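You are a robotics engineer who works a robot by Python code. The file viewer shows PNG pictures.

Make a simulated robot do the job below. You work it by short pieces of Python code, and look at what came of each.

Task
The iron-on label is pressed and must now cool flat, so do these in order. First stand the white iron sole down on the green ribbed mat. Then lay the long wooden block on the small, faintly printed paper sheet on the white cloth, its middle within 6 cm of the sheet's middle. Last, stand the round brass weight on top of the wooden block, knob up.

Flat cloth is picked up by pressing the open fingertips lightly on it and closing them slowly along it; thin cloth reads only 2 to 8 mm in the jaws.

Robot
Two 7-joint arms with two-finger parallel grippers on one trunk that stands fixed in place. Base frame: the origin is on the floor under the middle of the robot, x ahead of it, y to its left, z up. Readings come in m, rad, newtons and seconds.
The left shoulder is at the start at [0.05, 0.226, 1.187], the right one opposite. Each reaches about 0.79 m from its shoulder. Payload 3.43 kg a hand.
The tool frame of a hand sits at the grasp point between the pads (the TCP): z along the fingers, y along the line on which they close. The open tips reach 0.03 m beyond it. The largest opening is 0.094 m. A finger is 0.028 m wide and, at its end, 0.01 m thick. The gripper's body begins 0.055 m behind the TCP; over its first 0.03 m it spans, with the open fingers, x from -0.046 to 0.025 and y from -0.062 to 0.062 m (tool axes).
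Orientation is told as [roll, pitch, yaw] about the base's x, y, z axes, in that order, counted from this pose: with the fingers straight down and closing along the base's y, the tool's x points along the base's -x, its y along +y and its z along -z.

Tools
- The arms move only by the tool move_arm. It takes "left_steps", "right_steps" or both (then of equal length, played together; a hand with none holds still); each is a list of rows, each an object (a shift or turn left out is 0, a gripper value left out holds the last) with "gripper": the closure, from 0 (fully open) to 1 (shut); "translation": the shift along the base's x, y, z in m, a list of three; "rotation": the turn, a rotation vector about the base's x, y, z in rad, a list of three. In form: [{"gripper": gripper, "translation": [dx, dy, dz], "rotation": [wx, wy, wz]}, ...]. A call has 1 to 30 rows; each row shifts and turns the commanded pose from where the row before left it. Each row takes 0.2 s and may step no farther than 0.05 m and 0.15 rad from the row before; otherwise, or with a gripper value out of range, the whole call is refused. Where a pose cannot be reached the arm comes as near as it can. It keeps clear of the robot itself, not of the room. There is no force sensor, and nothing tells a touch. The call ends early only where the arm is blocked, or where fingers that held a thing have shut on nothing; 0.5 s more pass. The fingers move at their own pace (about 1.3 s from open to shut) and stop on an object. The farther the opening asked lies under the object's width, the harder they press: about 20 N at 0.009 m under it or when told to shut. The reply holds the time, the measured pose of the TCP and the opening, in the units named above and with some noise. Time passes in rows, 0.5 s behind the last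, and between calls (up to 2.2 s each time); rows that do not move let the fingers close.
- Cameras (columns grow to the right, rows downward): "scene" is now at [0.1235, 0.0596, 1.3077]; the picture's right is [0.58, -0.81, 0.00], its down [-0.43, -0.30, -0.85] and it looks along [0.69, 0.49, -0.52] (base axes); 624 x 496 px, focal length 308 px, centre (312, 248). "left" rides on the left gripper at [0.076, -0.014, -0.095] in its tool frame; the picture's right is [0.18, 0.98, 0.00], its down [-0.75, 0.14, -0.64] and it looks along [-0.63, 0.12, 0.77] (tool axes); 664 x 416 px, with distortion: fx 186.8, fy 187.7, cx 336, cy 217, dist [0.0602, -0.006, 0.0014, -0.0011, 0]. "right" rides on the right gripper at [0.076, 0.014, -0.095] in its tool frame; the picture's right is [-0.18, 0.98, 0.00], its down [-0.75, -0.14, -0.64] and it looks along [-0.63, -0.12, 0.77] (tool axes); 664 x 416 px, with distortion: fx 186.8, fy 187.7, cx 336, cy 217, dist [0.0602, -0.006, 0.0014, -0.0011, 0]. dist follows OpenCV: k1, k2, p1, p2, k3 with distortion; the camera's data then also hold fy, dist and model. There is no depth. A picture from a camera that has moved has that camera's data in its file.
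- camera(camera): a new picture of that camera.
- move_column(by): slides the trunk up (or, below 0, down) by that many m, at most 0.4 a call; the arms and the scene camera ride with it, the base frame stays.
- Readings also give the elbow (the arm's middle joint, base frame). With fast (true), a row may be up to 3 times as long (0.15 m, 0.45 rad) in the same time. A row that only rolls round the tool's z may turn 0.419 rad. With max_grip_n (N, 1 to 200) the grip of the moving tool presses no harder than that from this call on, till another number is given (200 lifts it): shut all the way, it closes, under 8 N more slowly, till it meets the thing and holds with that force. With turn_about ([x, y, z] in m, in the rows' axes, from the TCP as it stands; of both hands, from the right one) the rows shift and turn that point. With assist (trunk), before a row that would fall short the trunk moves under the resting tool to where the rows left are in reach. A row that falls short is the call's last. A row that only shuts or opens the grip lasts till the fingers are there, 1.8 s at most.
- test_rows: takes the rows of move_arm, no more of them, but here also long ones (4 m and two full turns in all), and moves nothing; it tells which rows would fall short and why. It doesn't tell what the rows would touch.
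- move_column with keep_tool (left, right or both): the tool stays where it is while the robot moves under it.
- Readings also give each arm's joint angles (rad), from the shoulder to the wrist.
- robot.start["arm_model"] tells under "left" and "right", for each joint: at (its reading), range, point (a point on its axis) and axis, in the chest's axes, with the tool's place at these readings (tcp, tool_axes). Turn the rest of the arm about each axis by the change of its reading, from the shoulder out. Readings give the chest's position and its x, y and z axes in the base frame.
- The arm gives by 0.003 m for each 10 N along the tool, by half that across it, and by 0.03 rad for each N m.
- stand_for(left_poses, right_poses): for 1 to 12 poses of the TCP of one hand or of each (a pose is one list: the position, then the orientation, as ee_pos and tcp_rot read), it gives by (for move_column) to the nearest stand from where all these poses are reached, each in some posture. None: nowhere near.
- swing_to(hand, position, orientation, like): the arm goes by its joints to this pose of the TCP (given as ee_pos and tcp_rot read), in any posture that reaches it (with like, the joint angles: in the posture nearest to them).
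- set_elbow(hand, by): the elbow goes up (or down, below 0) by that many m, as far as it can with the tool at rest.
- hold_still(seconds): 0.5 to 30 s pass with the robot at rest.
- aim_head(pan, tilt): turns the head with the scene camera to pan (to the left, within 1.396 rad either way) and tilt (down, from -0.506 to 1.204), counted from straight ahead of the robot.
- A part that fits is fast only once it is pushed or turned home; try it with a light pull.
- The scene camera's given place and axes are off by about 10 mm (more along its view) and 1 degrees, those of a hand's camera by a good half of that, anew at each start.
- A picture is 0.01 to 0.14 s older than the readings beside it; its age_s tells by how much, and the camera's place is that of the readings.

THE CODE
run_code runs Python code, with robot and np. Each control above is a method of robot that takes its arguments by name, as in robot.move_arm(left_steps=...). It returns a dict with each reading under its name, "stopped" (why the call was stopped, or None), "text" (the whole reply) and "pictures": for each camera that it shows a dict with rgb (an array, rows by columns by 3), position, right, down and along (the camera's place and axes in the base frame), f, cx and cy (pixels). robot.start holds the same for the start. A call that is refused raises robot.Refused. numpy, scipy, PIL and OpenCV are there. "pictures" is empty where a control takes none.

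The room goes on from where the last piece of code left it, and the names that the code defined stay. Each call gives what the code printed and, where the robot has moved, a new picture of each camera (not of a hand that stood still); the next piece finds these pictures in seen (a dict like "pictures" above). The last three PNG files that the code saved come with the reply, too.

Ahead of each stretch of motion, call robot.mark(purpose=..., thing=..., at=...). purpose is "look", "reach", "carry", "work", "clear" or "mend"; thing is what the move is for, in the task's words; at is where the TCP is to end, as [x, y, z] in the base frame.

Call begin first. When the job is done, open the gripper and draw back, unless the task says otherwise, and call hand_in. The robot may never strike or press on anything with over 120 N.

Request:
begin()

```text
The code runs in /workdir/runs/start0.
t: 0.0
left_ee_pos: [0.2466, 0.3837, 1.1931]
left_tcp_rot: [0.0, -0.001, 0.003]
left_grip_width: 0.094
left_joint angles: [0.63, 2.054, -0.127, 2.152, 2.21, -1.777, 0.464]
left_elbow: [-0.0136, 0.4965, 1.3081]
right_ee_pos: [0.3423, 0.0534, 1.1776]
right_tcp_rot: [0.0, 0.0, 0.001]
right_grip_width: 0.0938
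right_joint angles: [2.182, 0.106, -1.635, 1.613, -0.963, 1.555, -1.66]
right_elbow: [0.3002, -0.2394, 1.3642]
trunk travel left (down, up): [-0.214, 0.053]
chest position: [-0.0008, -0.0005, 1.1866]
chest axes: [[1.0, 0.0, 0.0], [0.0, 1.0, 0.0], [0.0, 0.0, 1.0]]
head pan, tilt: [0.62, 0.552]
at 0 s; pictures: scene, right, left
```

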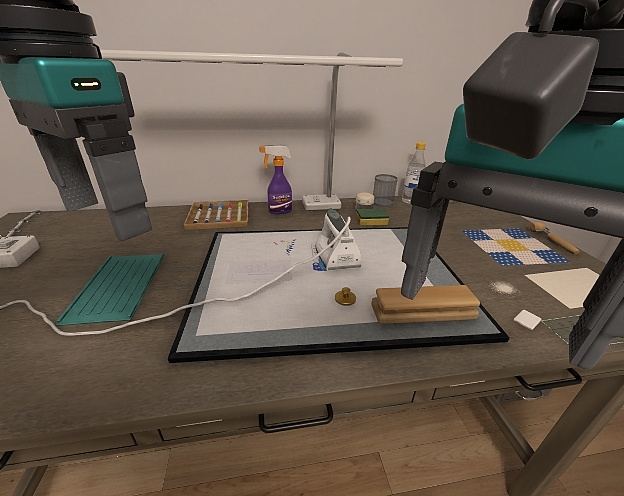

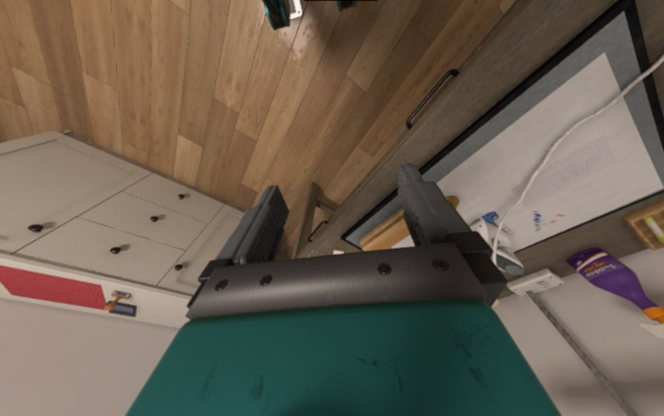

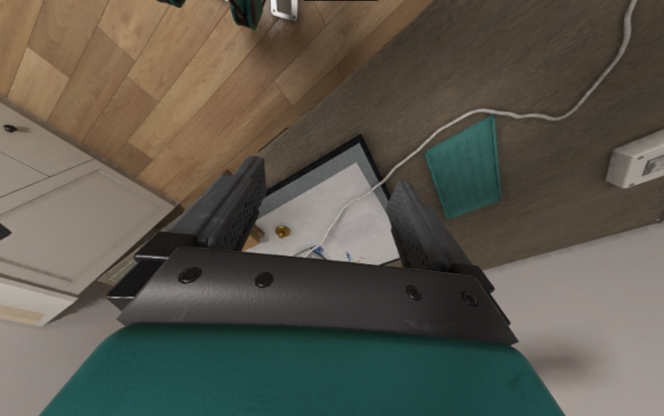

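```python
from PIL import Image
import cv2
S=robot.start
print(S.keys())
for k,v in S.items():
    if k not in('pictures','text'): print(k,v)
for n,p in S['pictures'].items():
    print(n,{k:v for k,v in p.items() if k!='rgb'})
def crop(p,box,s,name):
    im=Image.fromarray(np.asarray(p['rgb']).astype(np.uint8)).crop(box)
    im=im.resize((int(im.width*s),int(im.height*s)),Image.BICUBIC); im.save(name)
sc=S['pictures']['scene']
crop(sc,(200,190,400,330),6,'a.png')
crop(sc,(0,190,312,400),4,'b.png')
crop(S['pictures']['right'],(400,80,664,300),4,'c.png')
```

```text
dict_keys(['stopped', 'text', 't', 'left_ee_pos', 'left_tcp_rot', 'left_grip_width', 'left_joint angles', 'left_elbow', 'right_ee_pos', 'right_tcp_rot', 'right_grip_width', 'right_joint angles', 'right_elbow', 'trunk travel left (down, up)', 'chest position', 'chest axes', 'head pan, tilt', 'pictures', 'arm_model'])
stopped None
t 0.0
left_ee_pos [0.2466, 0.3837, 1.1931]
left_tcp_rot [0.0, -0.001, 0.003]
left_grip_width 0.094
left_joint angles [0.63, 2.054, -0.127, 2.152, 2.21, -1.777, 0.464]
left_elbow [-0.0136, 0.4965, 1.3081]
right_ee_pos [0.3423, 0.0534, 1.1776]
right_tcp_rot [0.0, 0.0, 0.001]
right_grip_width 0.0938
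right_joint angles [2.182, 0.106, -1.635, 1.613, -0.963, 1.555, -1.66]
right_elbow [0.3002, -0.2394, 1.3642]
trunk travel left (down, up) [-0.214, 0.053]
chest position [-0.0008, -0.0005, 1.1866]
chest axes [[1.0, 0.0, 0.0], [0.0, 1.0, 0.0], [0.0, 0.0, 1.0]]
head pan, tilt [0.62, 0.552]
arm_model {'left': {'at': [0.62919, 2.05338, -0.12741, 2.15164, 2.20906, -1.77692, 0.46373], 'range': [[-1.15192, 2.96706], [-0.40143, 2.56563], [-2.56563, 2.56563], [0.03491, 2.51327], [-2.86234, 2.86234], [-2.00713, 2.00713], [-3.00197, 3.00197]], 'point': [[0.05, 0.1612, 0.0], [0.05, 0.2256, 0.0], [0.0251, 0.3064, 0.0342], [-0.0156, 0.4959, 0.1238], [0.0717, 0.4703, 0.1549], [0.2468, 0.3829, 0.1961], [0.2469, 0.383, 0.1411]], 'axis': [[0.0, -1.0, 0.0], [0.8085, 0.0, 0.5885], [0.2731, -0.8858, -0.3752], [0.4144, 0.4603, -0.7851], [-0.8756, 0.4368, -0.206], [-0.4462, -0.895, -0.0013], [-0.0017, -0.0006, 1.0]], 'slides': [False, False, False, False, False, False, False], 'tcp': [0.2471, 0.383, 0.0061], 'tool_axes': [[-1.0, -0.0012, -0.0017], [-0.0012, 1.0, 0.0006], [0.0017, 0.0006, -1.0]]}, 'right': {'at': [2.18166, 0.10612, -1.63485, 1.61216, -0.96412, 1.55526, -1.65981], 'range': [[-1.15192, 2.96706], [-0.40143, 2.56563], [-2.56563, 2.56563], [0.03491, 2.51327], [-2.86234, 2.86234], [-2.00713, 2.00713], [-3.00197, 3.00197]], 'point': [[0.05, -0.1612, 0.0], [0.05, -0.2256, 0.0], [0.1242, -0.2353, 0.052], [0.2999, -0.238, 0.1734], [0.3247, -0.1456, 0.1834], [0.3426, 0.0535, 0.1803], [0.3426, 0.0536, 0.1253]], 'axis': [[0.0, -1.0, 0.0], [0.5736, 0.0, -0.8192], [0.8146, -0.1059, 0.5703], [-0.5668, 0.0636, 0.8214], [0.0895, 0.9959, -0.0153], [-0.996, 0.0895, -0.0001], [0.0001, 0.0003, -1.0]], 'slides': [False, False, False, False, False, False, False], 'tcp': [0.3427, 0.0536, -0.0097], 'tool_axes':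 [[-1.0, 0.0006, -0.0001], [0.0006, 1.0, 0.0003], [0.0001, 0.0003, -1.0]]}}
scene {'position': array([0.1235, 0.0596, 1.3077]), 'right': array([ 0.5812, -0.8137,  0.    ]), 'down': array([-0.427 , -0.305 , -0.8513]), 'along': array([ 0.6927,  0.4948, -0.5247]), 'f': 308.2, 'cx': 312.0, 'cy': 248.0, 'age_s': 0.039}
right {'position': array([0.2647, 0.0679, 1.2715]), 'right': array([1.857e-01, 9.826e-01, 4.000e-04]), 'down': array([ 0.7533, -0.1426,  0.6421]), 'along': array([ 0.631 , -0.1189, -0.7667]), 'f': 186.8, 'cx': 336.0, 'cy': 217.0, 'fy': 187.7, 'dist': array([ 0.0602, -0.006 ,  0.0014, -0.0011,  0.    ]), 'model': 'radial', 'age_s': 0.044}
left {'position': array([0.1716, 0.3683, 1.2894]), 'right': array([-0.1858,  0.9826,  0.0018]), 'down': array([0.7513, 0.1409, 0.6447]), 'along': array([ 0.6332,  0.1211, -0.7644]), 'f': 186.8, 'cx': 336.0, 'cy': 217.0, 'fy': 187.7, 'dist': array([ 0.0602, -0.006 ,  0.0014, -0.0011,  0.    ]), 'model': 'radial', 'age_s': 0.047}
at 0 s; pictures: a.png, b.png, c.png
```

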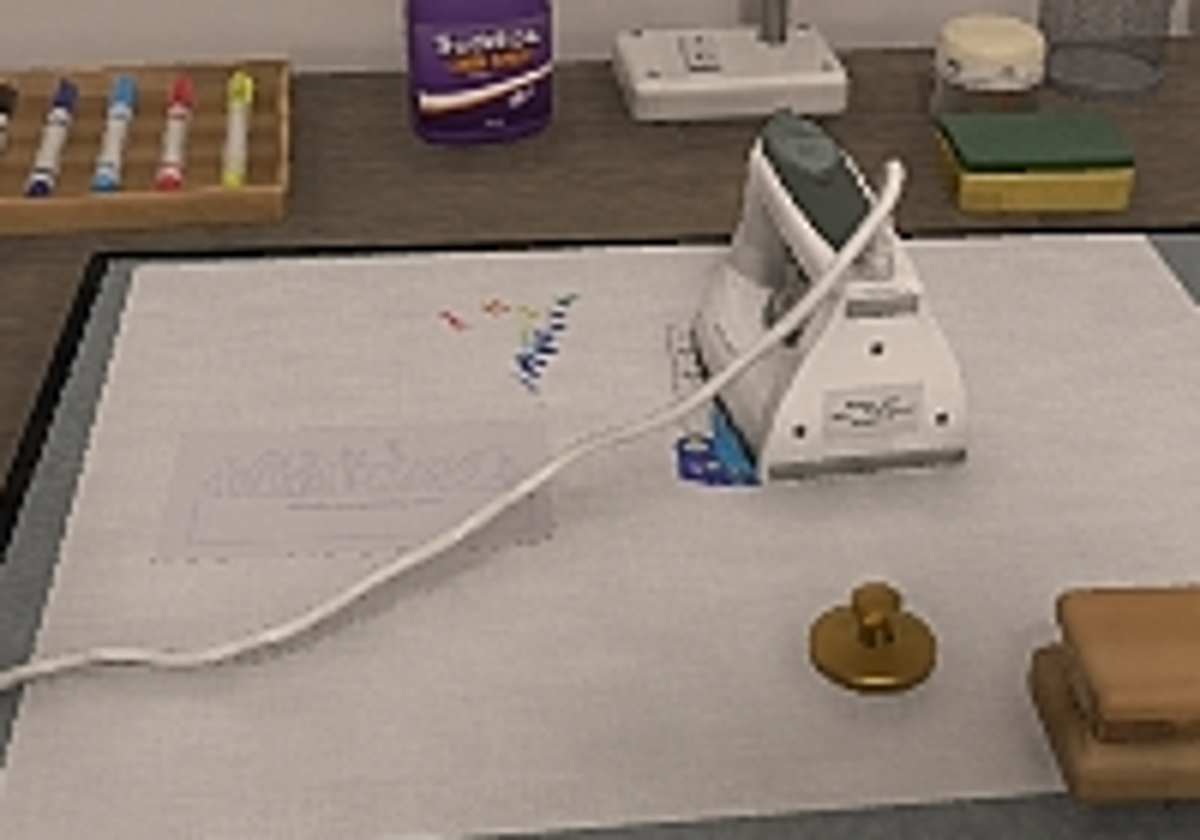

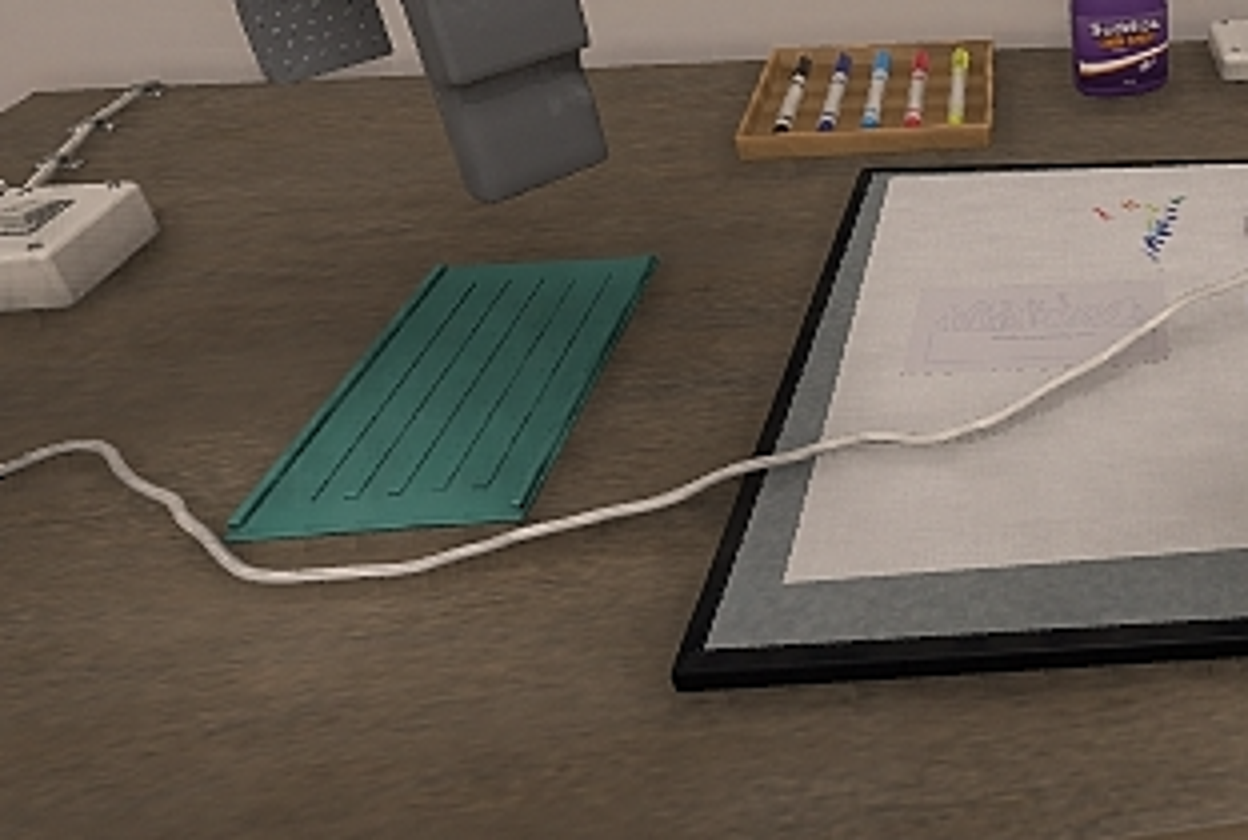

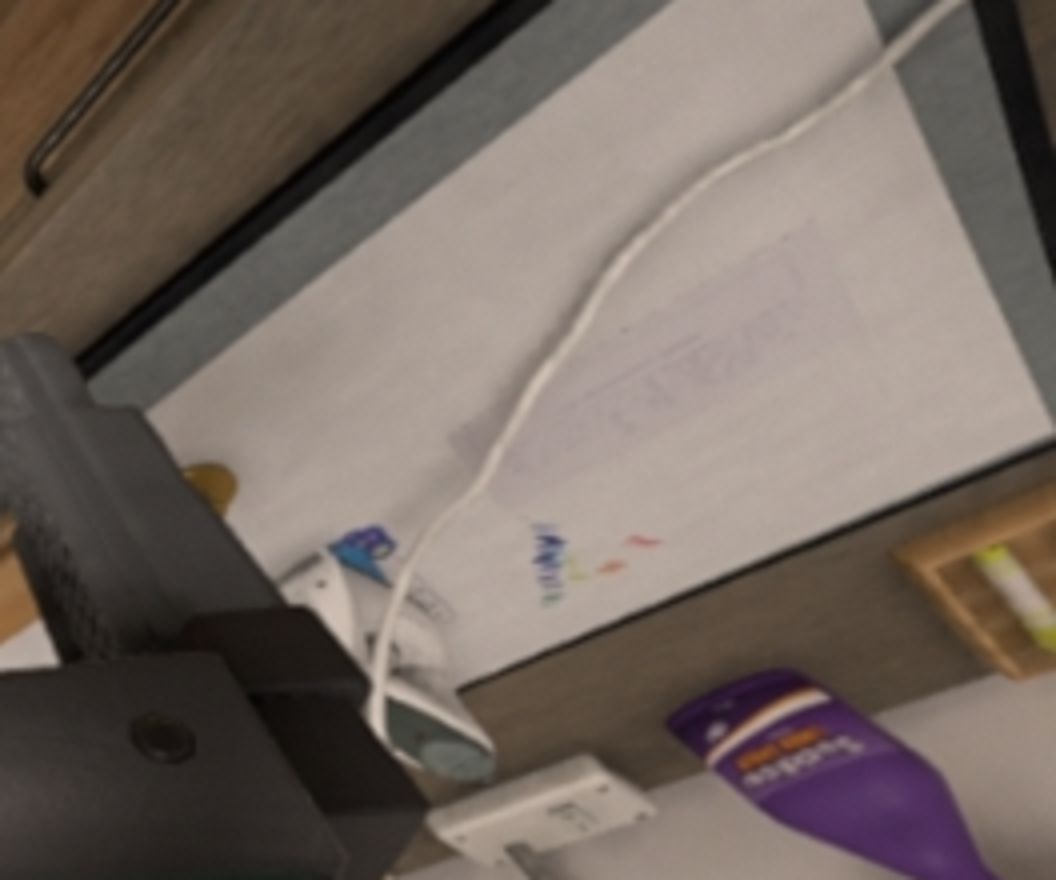

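```python
crop(S['pictures']['left'],(230,100,530,280),4,'a.png')
crop(sc,(312,190,624,400),4,'b.png')
crop(S['pictures']['right'],(320,120,560,290),5,'c.png')
def ray(p,u,v):
    if 'dist' in p and p['dist'] is not None:
        K=np.array([[p['f'],0,p['cx']],[0,p['fy'],p['cy']],[0,0,1]])
        x,y=cv2.undistortPointsIter(np.array([[[u,v]]],float),K,np.array(p['dist']),None,None,(3,100,1e-9))[0,0]
    else:
        x,y=(u-p['cx'])/p['f'],(v-p['cy'])/p['f']
    d=x*np.array(p['right'])+y*np.array(p['down'])+np.array(p['along'])
    return np.array(p['position']),d/np.linalg.norm(d)
def onz(p,u,v,z):
    o,d=ray(p,u,v); return o+d*(z-o[2])/d[2]
def tri(*obs):
    A=np.zeros((3,3));b=np.zeros(3);R=[ray(*o) for o in obs]
    for o,d in R:
        M=np.eye(3)-np.outer(d,d);A+=M;b+=M@o
    X=np.linalg.solve(A,b)
    return X.round(4),[round(float(np.linalg.norm(np.cross(X-o,d))),4) for o,d in R]
def proj(p,X):
    X=np.atleast_2d(X)-np.array(p['position'])
    c=np.stack([X@np.array(p['right']),X@np.array(p['down']),X@np.array(p['along'])],1)
    if 'dist' in p and p['dist'] is not None:
        K=np.array([[p['f'],0,p['cx']],[0,p['fy'],p['cy']],[0,0,1]])
        return cv2.projectPoints(c,np.zeros(3),np.zeros(3),K,np.array(p['dist']))[0][:,0]
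    return np.stack([p['cx']+p['f']*c[:,0]/c[:,2],p['cy']+p['f']*c[:,1]/c[:,2]],1)
```

```text
at 0 s; pictures: a.png, b.png, c.png
```

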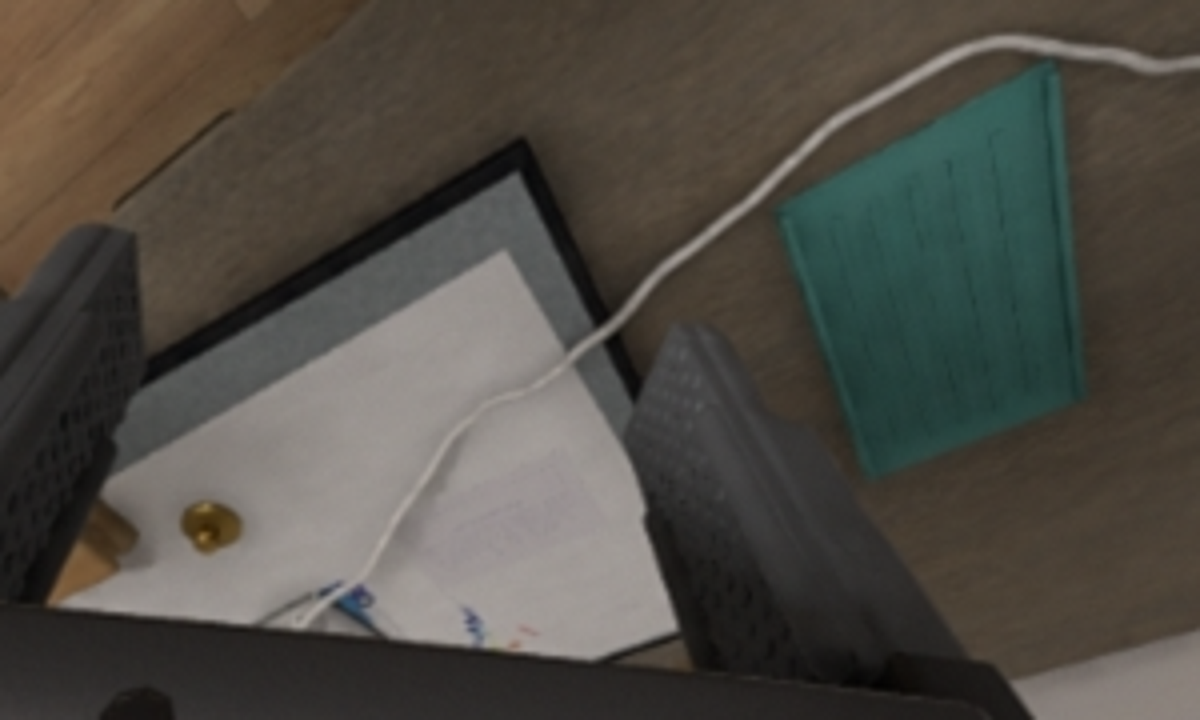

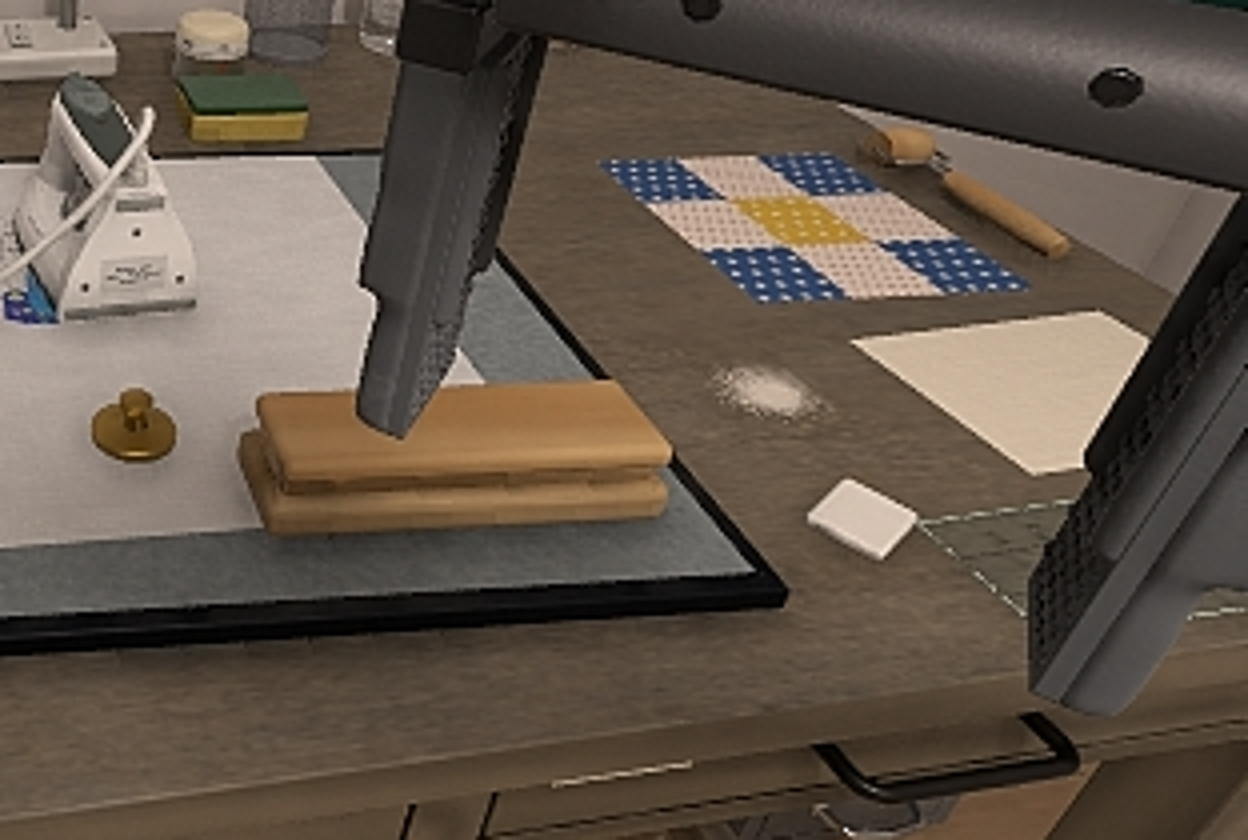

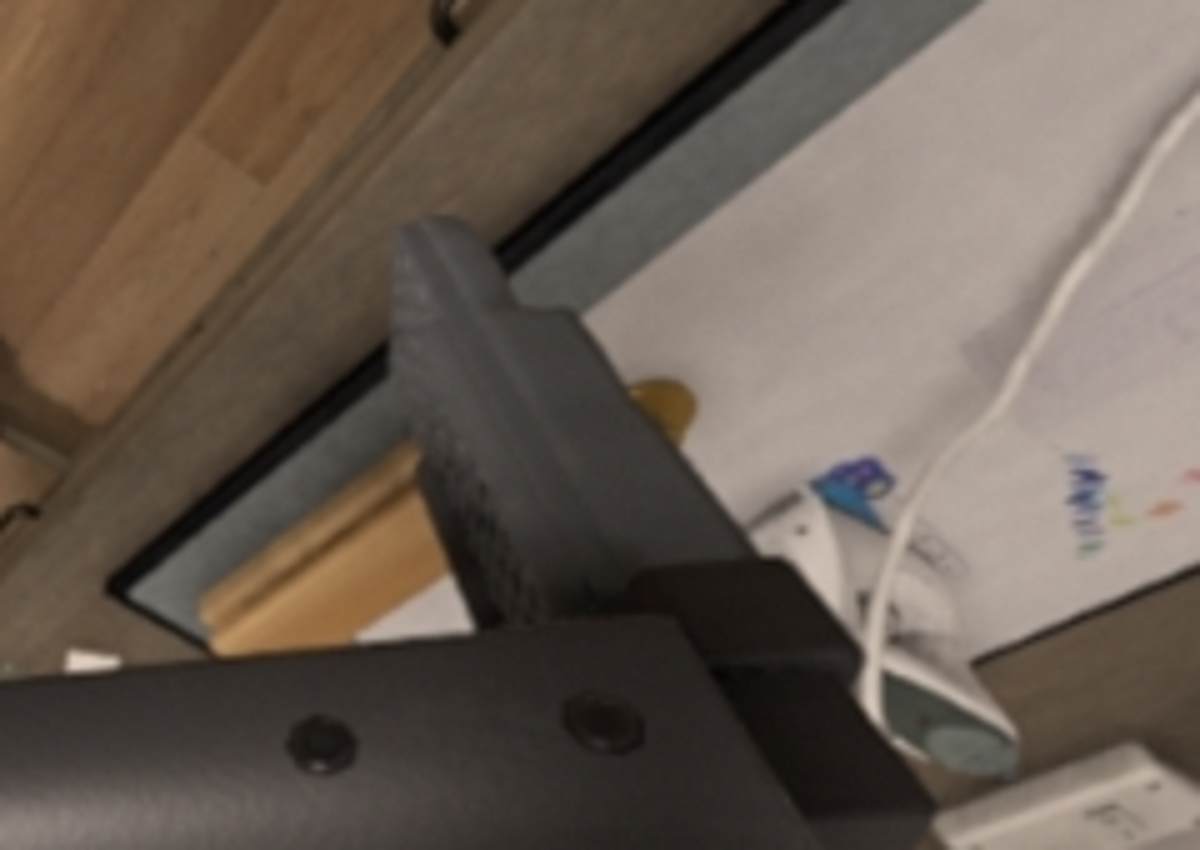

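```python
L=S['pictures']['left'];R=S['pictures']['right']
def c_(box,s): return lambda u,v:(box[0]+u/s-0.5,box[1]+v/s-0.5)
sa=c_((200,190),6); sb=c_((0,190),4); sb2=c_((312,190),4); la=c_((230,100),4); rc=c_((400,80),4); rc2=c_((320,120),5)
obs={
'cloth NL':[(sc,*sb(783,582)),(L,*la(506,249)),(R,605.5,53)],
'felt NL':[(sc,*sb(706,650)),(L,*la(519,171)),(R,624,11)],
'cloth FL':[(sc,*sb(890,178)),(R,*rc(1056,432))],
'mat NL':[(sc,*sb(226,541)),(L,*la(1054,60))],
'mat NR':[(sc,*sb(524,519)),(L,*la(779,208))],
'mat FR':[(sc,*sb(657,256)),(L,*la(872,479))],
'mat FL':[(sc,*sb(440,265)),(L,*la(1086,398))],
'knob':[(sc,*sa(876,597)),(L,*la(206,541))],
'wbase':[(sc,*sa(873,645)),(L,*la(212,526))],
'red1':[(sc,*sa(453,320)),(L,*la(528,632)),(R,*rc(645,542))],
'red2':[(sc,*sa(495,307)),(L,*la(513,646)),(R,*rc(612,568))],
'iron heel L':[(sc,*sa(768,478)),(L,*la(318,592)),(R,*rc(323,548))],
'felt NR':[(sc,*sb2(755,571)),(R,*rc2(127,594))],
'dial':[(sc,*sa(800,148)),(R,*rc(452,757))],
'cordtop':[(sc,*sa(895,165)),(R,*rc(380,728))],
'screwL':[(sc,*sa(799,431)),(R,*rc(321,584))],
'sheet NL':[(sc,*sa(153,560)),(R,*rc(811,222)),(L,*la(566,450))],
'sheet NR':[(sc,*sa(553,538)),(R,*rc(447,437))],
'block NRtop':[(sc,*sb2(670,452)),(R,*rc2(212,645))],
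}
for k,o in obs.items(): print(k,*tri(*o))
```

```text
cloth NL [0.3338 0.4504 0.8884] [0.017, 0.0055, 0.0132]
felt NL [0.2921 0.4469 0.8858] [0.0169, 0.0058, 0.0126]
cloth FL [0.7117 0.868  0.7905] [0.0084, 0.0084]
mat NL [0.1924 0.6659 0.8994] [0.0115, 0.0115]
mat NR [0.278  0.5806 0.8934] [0.0094, 0.0094]
mat FR [0.4327 0.7186 0.9072] [0.0067, 0.0067]
mat FL [0.3449 0.7891 0.9203] [0.0075, 0.0075]
knob [0.5651 0.288  0.9142] [0.007, 0.007]
wbase [0.5671 0.2881 0.8943] [0.0092, 0.0092]
red1 [0.6586 0.5518 0.8906] [0.0141, 0.0033, 0.0113]
red2 [0.6781 0.5437 0.8912] [0.0143, 0.0034, 0.0112]
iron heel L [0.6344 0.3712 0.8921] [0.0116, 0.005, 0.0067]
felt NR [ 0.8229 -0.0024  0.7381] [0.0024, 0.0024]
dial [0.8908 0.5268 0.8892] [0.006, 0.006]
cordtop [0.6939 0.3623 0.9944] [0.0023, 0.0023]
screwL [0.765  0.4459 0.8067] [0.0044, 0.0044]
sheet NL [0.4664 0.5269 0.8864] [0.0153, 0.0113, 0.0047]
sheet NR [0.654  0.5108 0.7814] [0.004, 0.004]
block NRtop [0.8286 0.0613 0.7967] [0.0017, 0.0017]
at 0 s; pictures: none, as the robot has not moved
```

```python
from scipy.optimize import least_squares
from scipy.spatial.transform import Rotation as Rot
crop(R,(560,0,664,110),9,'a.png')
crop(sc,(20,110,180,260),6,'b.png')
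crop(sc,(390,230,624,390),5,'c.png')
```

```text
at 0 s; pictures: a.png, b.png, c.png
```

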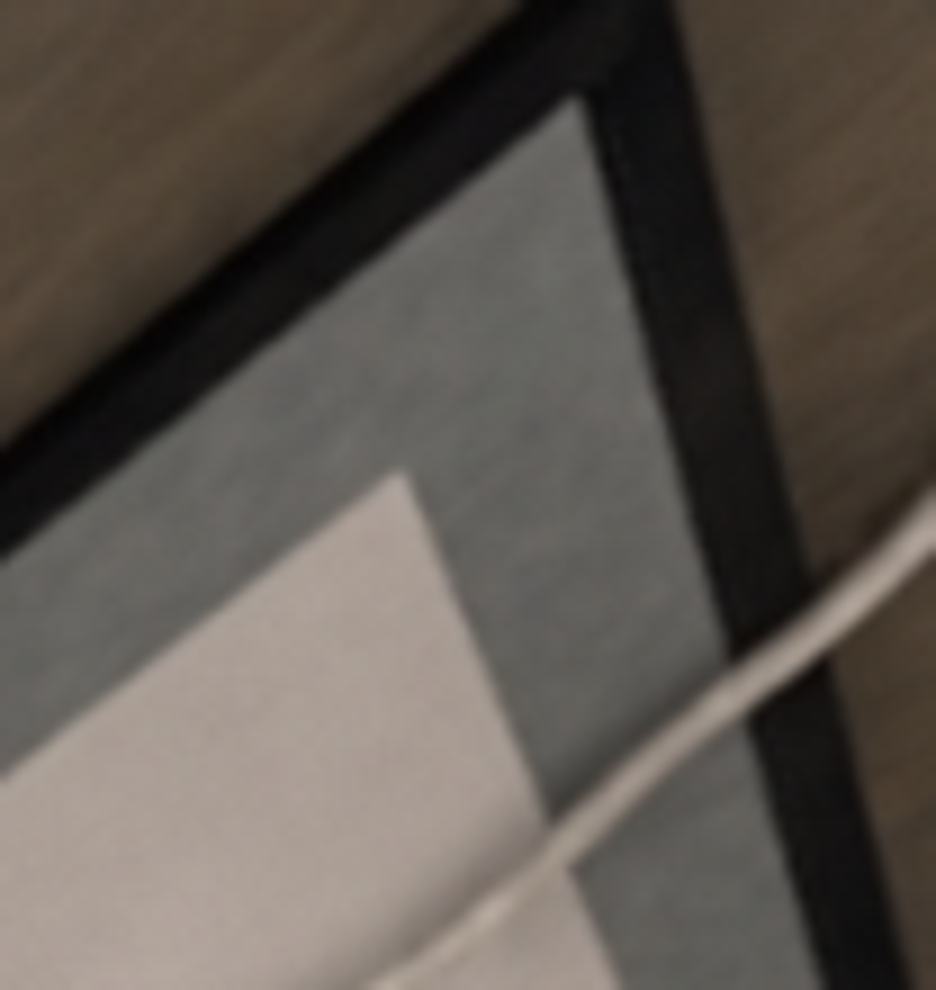

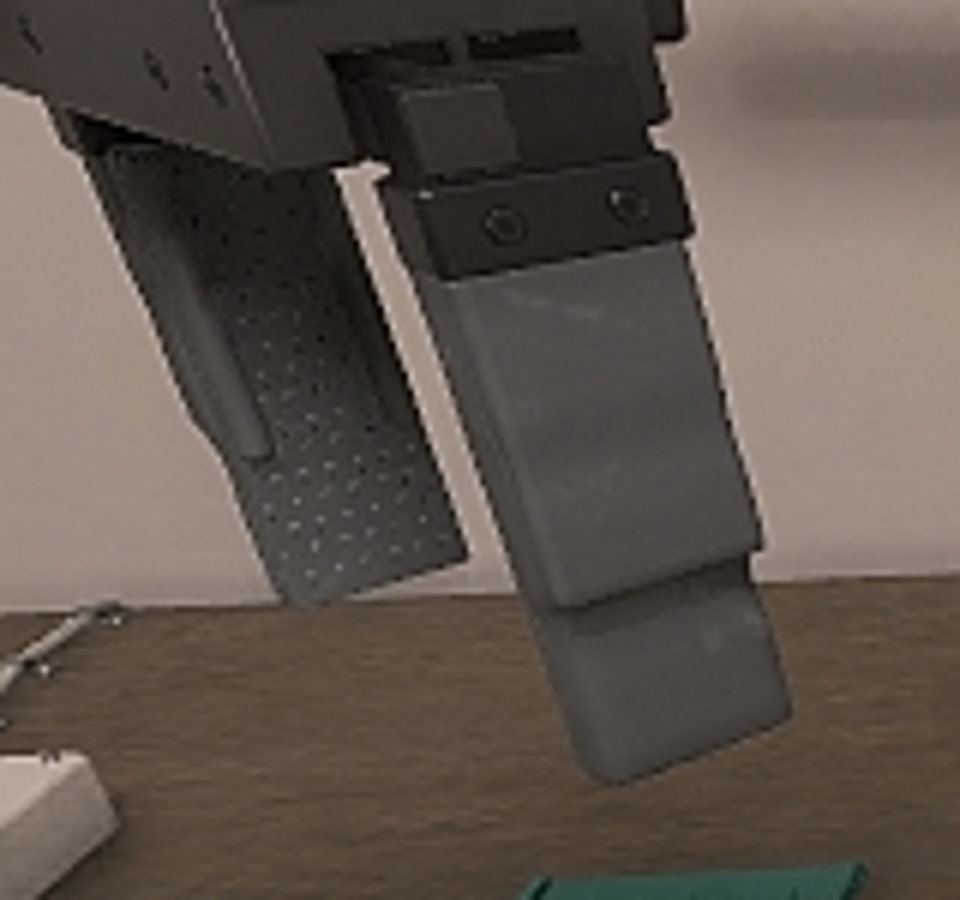

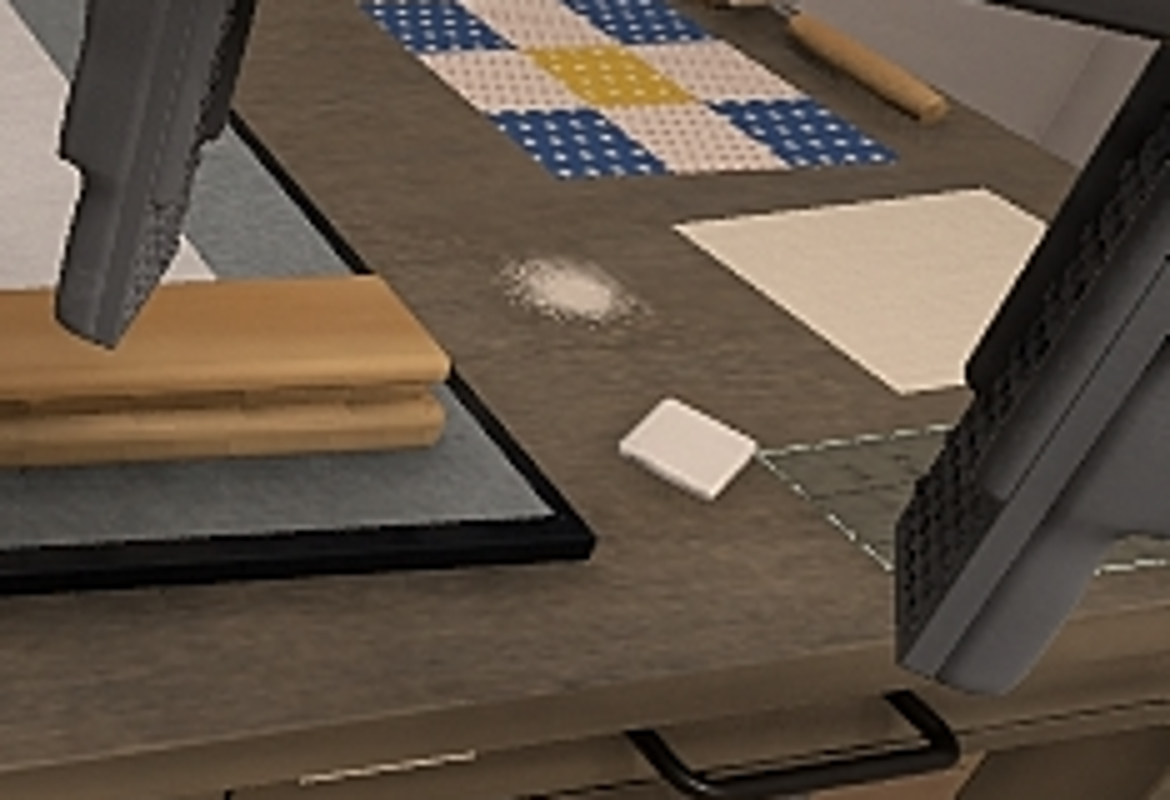

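```python
R0=np.diag([-1.,1,-1])
def Rtool(rpy): return Rot.from_euler('xyz',rpy).as_matrix()@R0
def toolpts(st,h,P): return np.array(st[h+'_ee_pos'])+np.atleast_2d(P)@Rtool(st[h+'_tcp_rot']).T
tips=[[x,s*y,0.03] for s in(1,-1) for y in(0.047,0.057) for x in(0.014,-0.014)]
for h in('left','right'):
    print(h)
    for t,a,b in zip(tips,proj(sc,toolpts(S,h,tips)),proj(S['pictures'][h],toolpts(S,h,tips))): print(t,a.round(1),b.round(1))
crop(L,(220,140,440,260),6,'a.png');crop(R,(230,140,450,260),6,'b.png')
f=c_((20,110),6);print(f(469,558),f(290,606),f(793,714),f(612,790),f(585,775))
f=c_((390,230),5);print(f(112,350),f(55,322),f(897,662),f(1003,697))
```

```text
left
[0.014, 0.047, 0.03] [ 92.5 214.3] [401.6 181.4]
[-0.014, 0.047, 0.03] [118.6 205.7] [388.2 210.2]
[0.014, 0.057, 0.03] [ 88.3 212.1] [414.1 183.4]
[-0.014, 0.057, 0.03] [114.3 203.7] [399.3 211.8]
[0.014, -0.047, 0.03] [139.1 239.4] [274.6 159.4]
[-0.014, -0.047, 0.03] [166.2 227.9] [275.7 193.1]
[0.014, -0.057, 0.03] [145.  242.6] [259.5 156.6]
[-0.014, -0.057, 0.03] [172.1 230.7] [262.4 191.1]
right
[0.014, 0.047, 0.03] [419.5 293.6] [398.7 164.6]
[-0.014, 0.047, 0.03] [430.5 276.4] [397.7 197.7]
[0.014, 0.057, 0.03] [407.4 289. ] [413.8 161.9]
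[-0.014, 0.057, 0.03] [419.1 272.4] [410.9 195.7]
[0.014, -0.047, 0.03] [562.7 348.5] [271.6 186.7]
[-0.014, -0.047, 0.03] [563.4 322.7] [285.1 215. ]
[0.014, -0.057, 0.03] [582.  355.8] [259.  188.8]
[-0.014, -0.057, 0.03] [580.9 328.8] [273.9 216.7]
(97.66666666666667, 202.5) (67.83333333333334, 210.5) (151.66666666666666, 228.5) (121.5, 241.16666666666666) (117.0, 238.66666666666666)
(411.9, 299.5) (400.5, 293.9) (568.9, 361.9) (590.1, 368.9)
at 0 s; pictures: a.png, b.png
```

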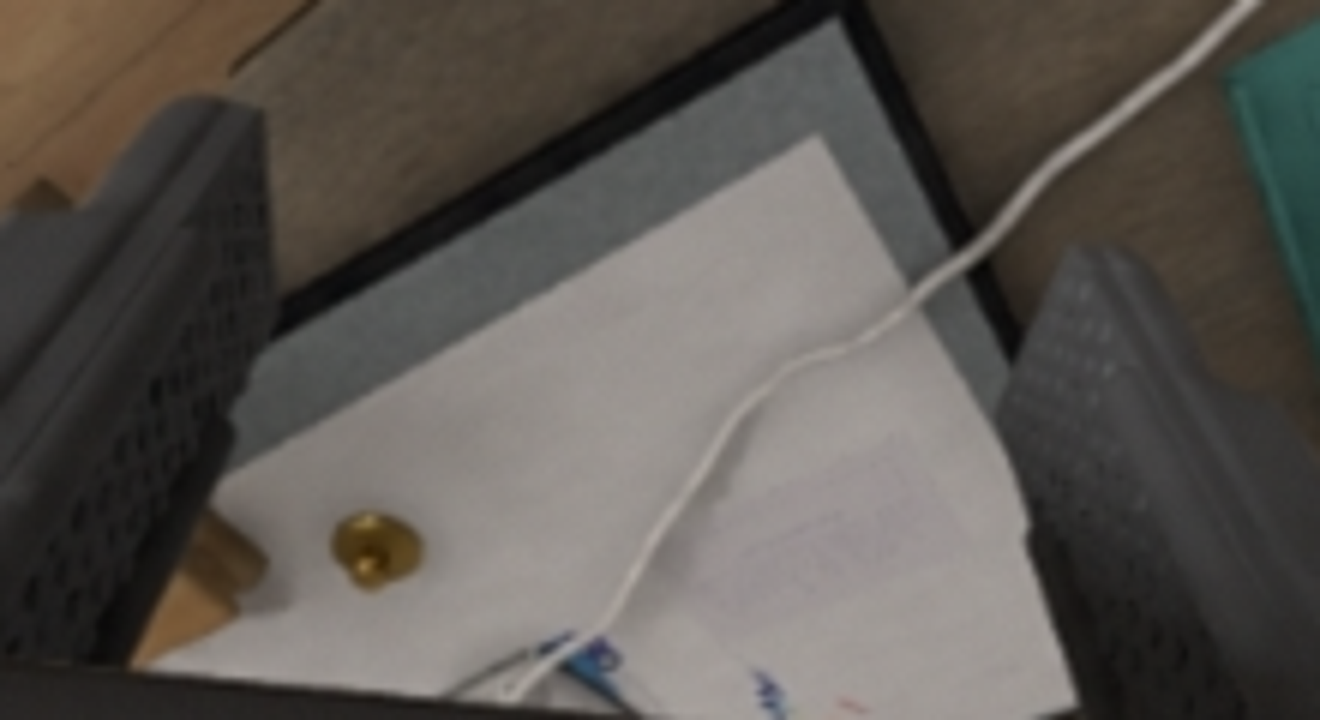

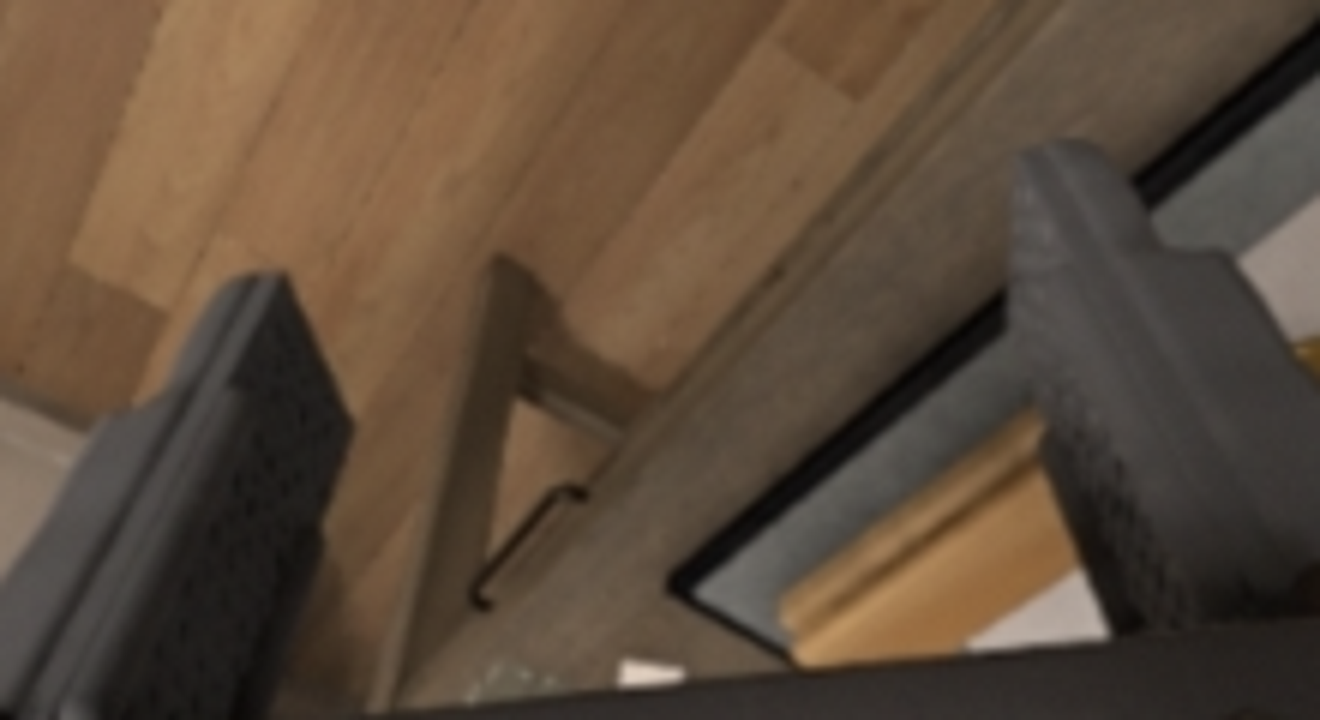

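```python
sc['name']='scene';L['name']='left';R['name']='right'
def corr(p,e):
    A=np.stack([p['right'],p['down'],p['along']],1)
    B=A@Rot.from_rotvec(e[3:6]).as_matrix()
    q=dict(p);q['position']=np.array(p['position'])+A@e[:3];q['right'],q['down'],q['along']=B.T
    return q
known=[]
def addk(p,st,h,t,uv,sig=1.2): known.append((p,toolpts(st,h,t)[0],np.array(uv),sig))
for t,uv in [((-.014,.047),(97.7,202.5)),((.014,.047),(70.3,210.5)),((-.014,-.057),(152,229)),((.014,-.057),(123,241.6)),((.014,-.047),(117,238.7))]: addk(sc,S,'left',[*t,.03],uv)
for t,uv in [((.014,.047),(411.9,299.5)),((.014,.057),(400,294.7)),((.014,-.047),(568.9,361.9)),((.014,-.057),(590.1,369.7)),((-.014,-.047),(568.9,334.5))]: addk(sc,S,'right',[*t,.03],uv,1.6)
for t,uv in [((.014,-.047),(263.3,157.5)),((-.014,-.047),(266,193.7)),((.014,.047),(398.2,180)),((-.014,.047),(385.3,209.5))]: addk(L,S,'left',[*t,.03],uv)
for t,uv in [((.014,-.047),(276.3,184.5)),((-.014,-.047),(288.8,210.8)),((.014,.047),(399,164.8)),((-.014,.047),(397,195.3))]: addk(R,S,'right',[*t,.03],uv)
rc3=c_((560,0),9)
obs['cloth NL'][2]=(R,*rc3(402,467));obs['felt NL'][2]=(R,*rc3(579,92))
obs.pop('cloth FL');obs.pop('block NRtop');obs.pop('cordtop')
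plane={k:'cloth' for k in['cloth NL','felt NL','red1','red2','felt NR','sheet NL','sheet NR']}
plane.update({k:'mat' for k in['mat NL','mat NR','mat FL','mat FR']})
names=['scene','left','right']
def BA(verbose=True):
    global E,PTS,ZP
    ks=list(obs);pl=sorted(set(plane.values()))
    x0=np.concatenate([np.zeros(18),[0.88]*len(pl)]+[onz(*obs[k][0],0.88) for k in ks])
    def un(x): return {n:x[6*i:6*i+6] for i,n in enumerate(names)},dict(zip(pl,x[18:18+len(pl)])),dict(zip(ks,x[18+len(pl):].reshape(-1,3)))
    def res(x):
        E,Z,P=un(x);r=[];cache={}
        def C(p):
            if id(p) not in cache: cache[id(p)]=corr(p,E[p['name']])
            return cache[id(p)]
        for n in names:
            s=1 if n=='scene' else 0.6
            r+=list(E[n]/(s*np.array([.008,.008,.014,.015,.015,.015])))
        for p,X,uv,sg in known: r+=list((proj(C(p),X)[0]-uv)/sg)
        for k in ks:
            for p,u,v in obs[k]: r+=list((proj(C(p),P[k])[0]-[u,v])/0.7)
            if k in plane: r.append((P[k][2]-Z[plane[k]])/0.0015)
        return np.array(r)
    s=least_squares(res,x0,loss='soft_l1',f_scale=2,x_scale=0.01)
    E,ZP,PTS=un(s.x)
    cov=np.linalg.inv(s.jac.T@s.jac);sd=np.sqrt(np.diag(cov));_,Zs,Ps=un(sd)
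    if verbose:
        for n in names: print(n,E[n].round(4))
        print(ZP,Zs)
        for k in ks: print(k,PTS[k].round(4),Ps[k].round(4),[np.linalg.norm(proj(corr(p,E[p['name']]),PTS[k])[0]-[u,v]).round(1) for p,u,v in obs[k]])
        print([np.linalg.norm(proj(corr(p,E[p['name']]),X)[0]-uv).round(1) for p,X,uv,_ in known])
np.set_printoptions(suppress=True,legacy='1.25')
BA()
```

```text
scene [ 0.0075  0.0019  0.0172  0.0127  0.0088 -0.0139]
left [ 0.0029 -0.0009  0.0066 -0.0022  0.0113  0.0088]
right [ 0.001   0.0027 -0.0058  0.0019 -0.0152 -0.0125]
{'cloth': 0.8711192553617714, 'mat': 0.8600299116031973} {'cloth': 0.0036126853919704483, 'mat': 0.005803857485651031}
cloth NL [0.3445 0.4585 0.8713] [0.0022 0.0031 0.0036] [0.4, 0.3, 0.1]
felt NL [0.3012 0.4538 0.8712] [0.0019 0.0029 0.0035] [0.2, 0.2, 0.1]
mat NL [0.2093 0.704  0.8601] [0.0022 0.0076 0.0058] [0.3, 0.3]
mat NR [0.3001 0.6072 0.8597] [0.0027 0.006  0.0057] [0.4, 0.4]
mat FR [0.4774 0.7753 0.86  ] [0.0055 0.0094 0.0059] [0.2, 0.2]
mat FL [0.3868 0.8733 0.8603] [0.0045 0.0114 0.006 ] [0.5, 0.4]
knob [0.5944 0.2933 0.8952] [0.0052 0.0028 0.0047] [0.5, 0.7]
wbase [0.5969 0.2936 0.8733] [0.0054 0.0029 0.005 ] [0.1, 0.1]
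red1 [0.6845 0.5677 0.8712] [0.0057 0.0051 0.0039] [0.4, 0.2, 0.4]
red2 [0.7055 0.56   0.8713] [0.006  0.0051 0.0039] [0.4, 0.3, 0.3]
iron heel L [0.657  0.3789 0.8754] [0.0059 0.0039 0.005 ] [0.6, 0.2, 0.6]
felt NR [0.6848 0.0094 0.8711] [0.0055 0.0021 0.0039] [0.1, 0.1]
dial [0.7855 0.4476 0.9532] [0.0247 0.0164 0.0141] [0.1, 0.1]
screwL [0.6666 0.3699 0.8966] [0.0162 0.0107 0.0135] [0.0, 0.0]
sheet NL [0.4818 0.5371 0.8705] [0.0034 0.0042 0.0038] [0.5, 0.3, 0.4]
sheet NR [0.5801 0.4254 0.8712] [0.0044 0.0037 0.0039] [0.1, 0.1]
[1.2, 0.7, 0.7, 1.1, 1.2, 2.1, 1.1, 0.3, 0.8, 1.2, 0.5, 0.6, 0.1, 1.0, 0.4, 0.9, 1.0, 1.0]
at 0 s; pictures: none, as the robot has not moved
```

```python
def CC(p,n=None):
    if n: p['name']=n
    return corr(p,E[p['name']])
def top(p,z,xr,yr,res,name,grid=0.05):
    xs=np.arange(xr[1],xr[0],-res);ys=np.arange(yr[1],yr[0],-res)
    X,Y=np.meshgrid(xs,ys,indexing='ij')
    uv=proj(p,np.stack([X.ravel(),Y.ravel(),np.full(X.size,z)],1)).reshape(*X.shape,2).astype(np.float32)
    im=cv2.remap(np.asarray(p['rgb']).astype(np.uint8),uv[...,0],uv[...,1],cv2.INTER_CUBIC).copy()
    ov=im.copy()
    for x in np.arange(np.ceil(xr[0]/grid)*grid,xr[1],grid):
        r=int(round((xr[1]-x)/res));cv2.line(ov,(0,r),(im.shape[1],r),(255,255,0),1);cv2.putText(im,'%.2f'%x,(2,r-2),0,0.45,(255,0,0),1);cv2.putText(ov,'%.2f'%x,(2,r-2),0,0.45,(255,0,0),1)
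    for y in np.arange(np.ceil(yr[0]/grid)*grid,yr[1],grid):
        c=int(round((yr[1]-y)/res));cv2.line(ov,(c,0),(c,im.shape[0]),(255,255,0),1);cv2.putText(im,'%.2f'%y,(c+2,12),0,0.45,(255,0,0),1);cv2.putText(ov,'%.2f'%y,(c+2,12),0,0.45,(255,0,0),1)
    Image.fromarray(cv2.addWeighted(im,.7,ov,.3,0)).save(name)
# average several still pictures to lower the grain
ims=[np.asarray(robot.camera(camera='scene')['pictures']['scene']['rgb']).astype(float) for i in range(6)]
sc['rgb']=np.mean(ims,0)
c=CC(sc)
top(c,0.871,(0.05,1.0),(-0.05,1.05),0.001,'a.png',0.1)
crop(sc,(300,200,375,280),14,'b.png')
crop(sc,(325,275,490,335),8,'c.png')
for k,uv,z in [('sheet NL',sa(153,560),.871),('NR',sa(553,538),.871),('FL',sa(183,432),.871),('FR',sa(548,420),.871),('heelL',sa(768,480),.871),('heelR',sa(967,464),.871)]: print(k,onz(c,*uv,z).round(4))
```

```text
sheet NL [0.4802 0.5366 0.871 ]
NR [0.5805 0.4254 0.871 ]
FL [0.5459 0.5939 0.871 ]
FR [0.6438 0.4789 0.871 ]
heelL [0.6625 0.3805 0.871 ]
heelR [0.721  0.3215 0.871 ]
at 0 s; pictures: a.png, b.png, c.png
```

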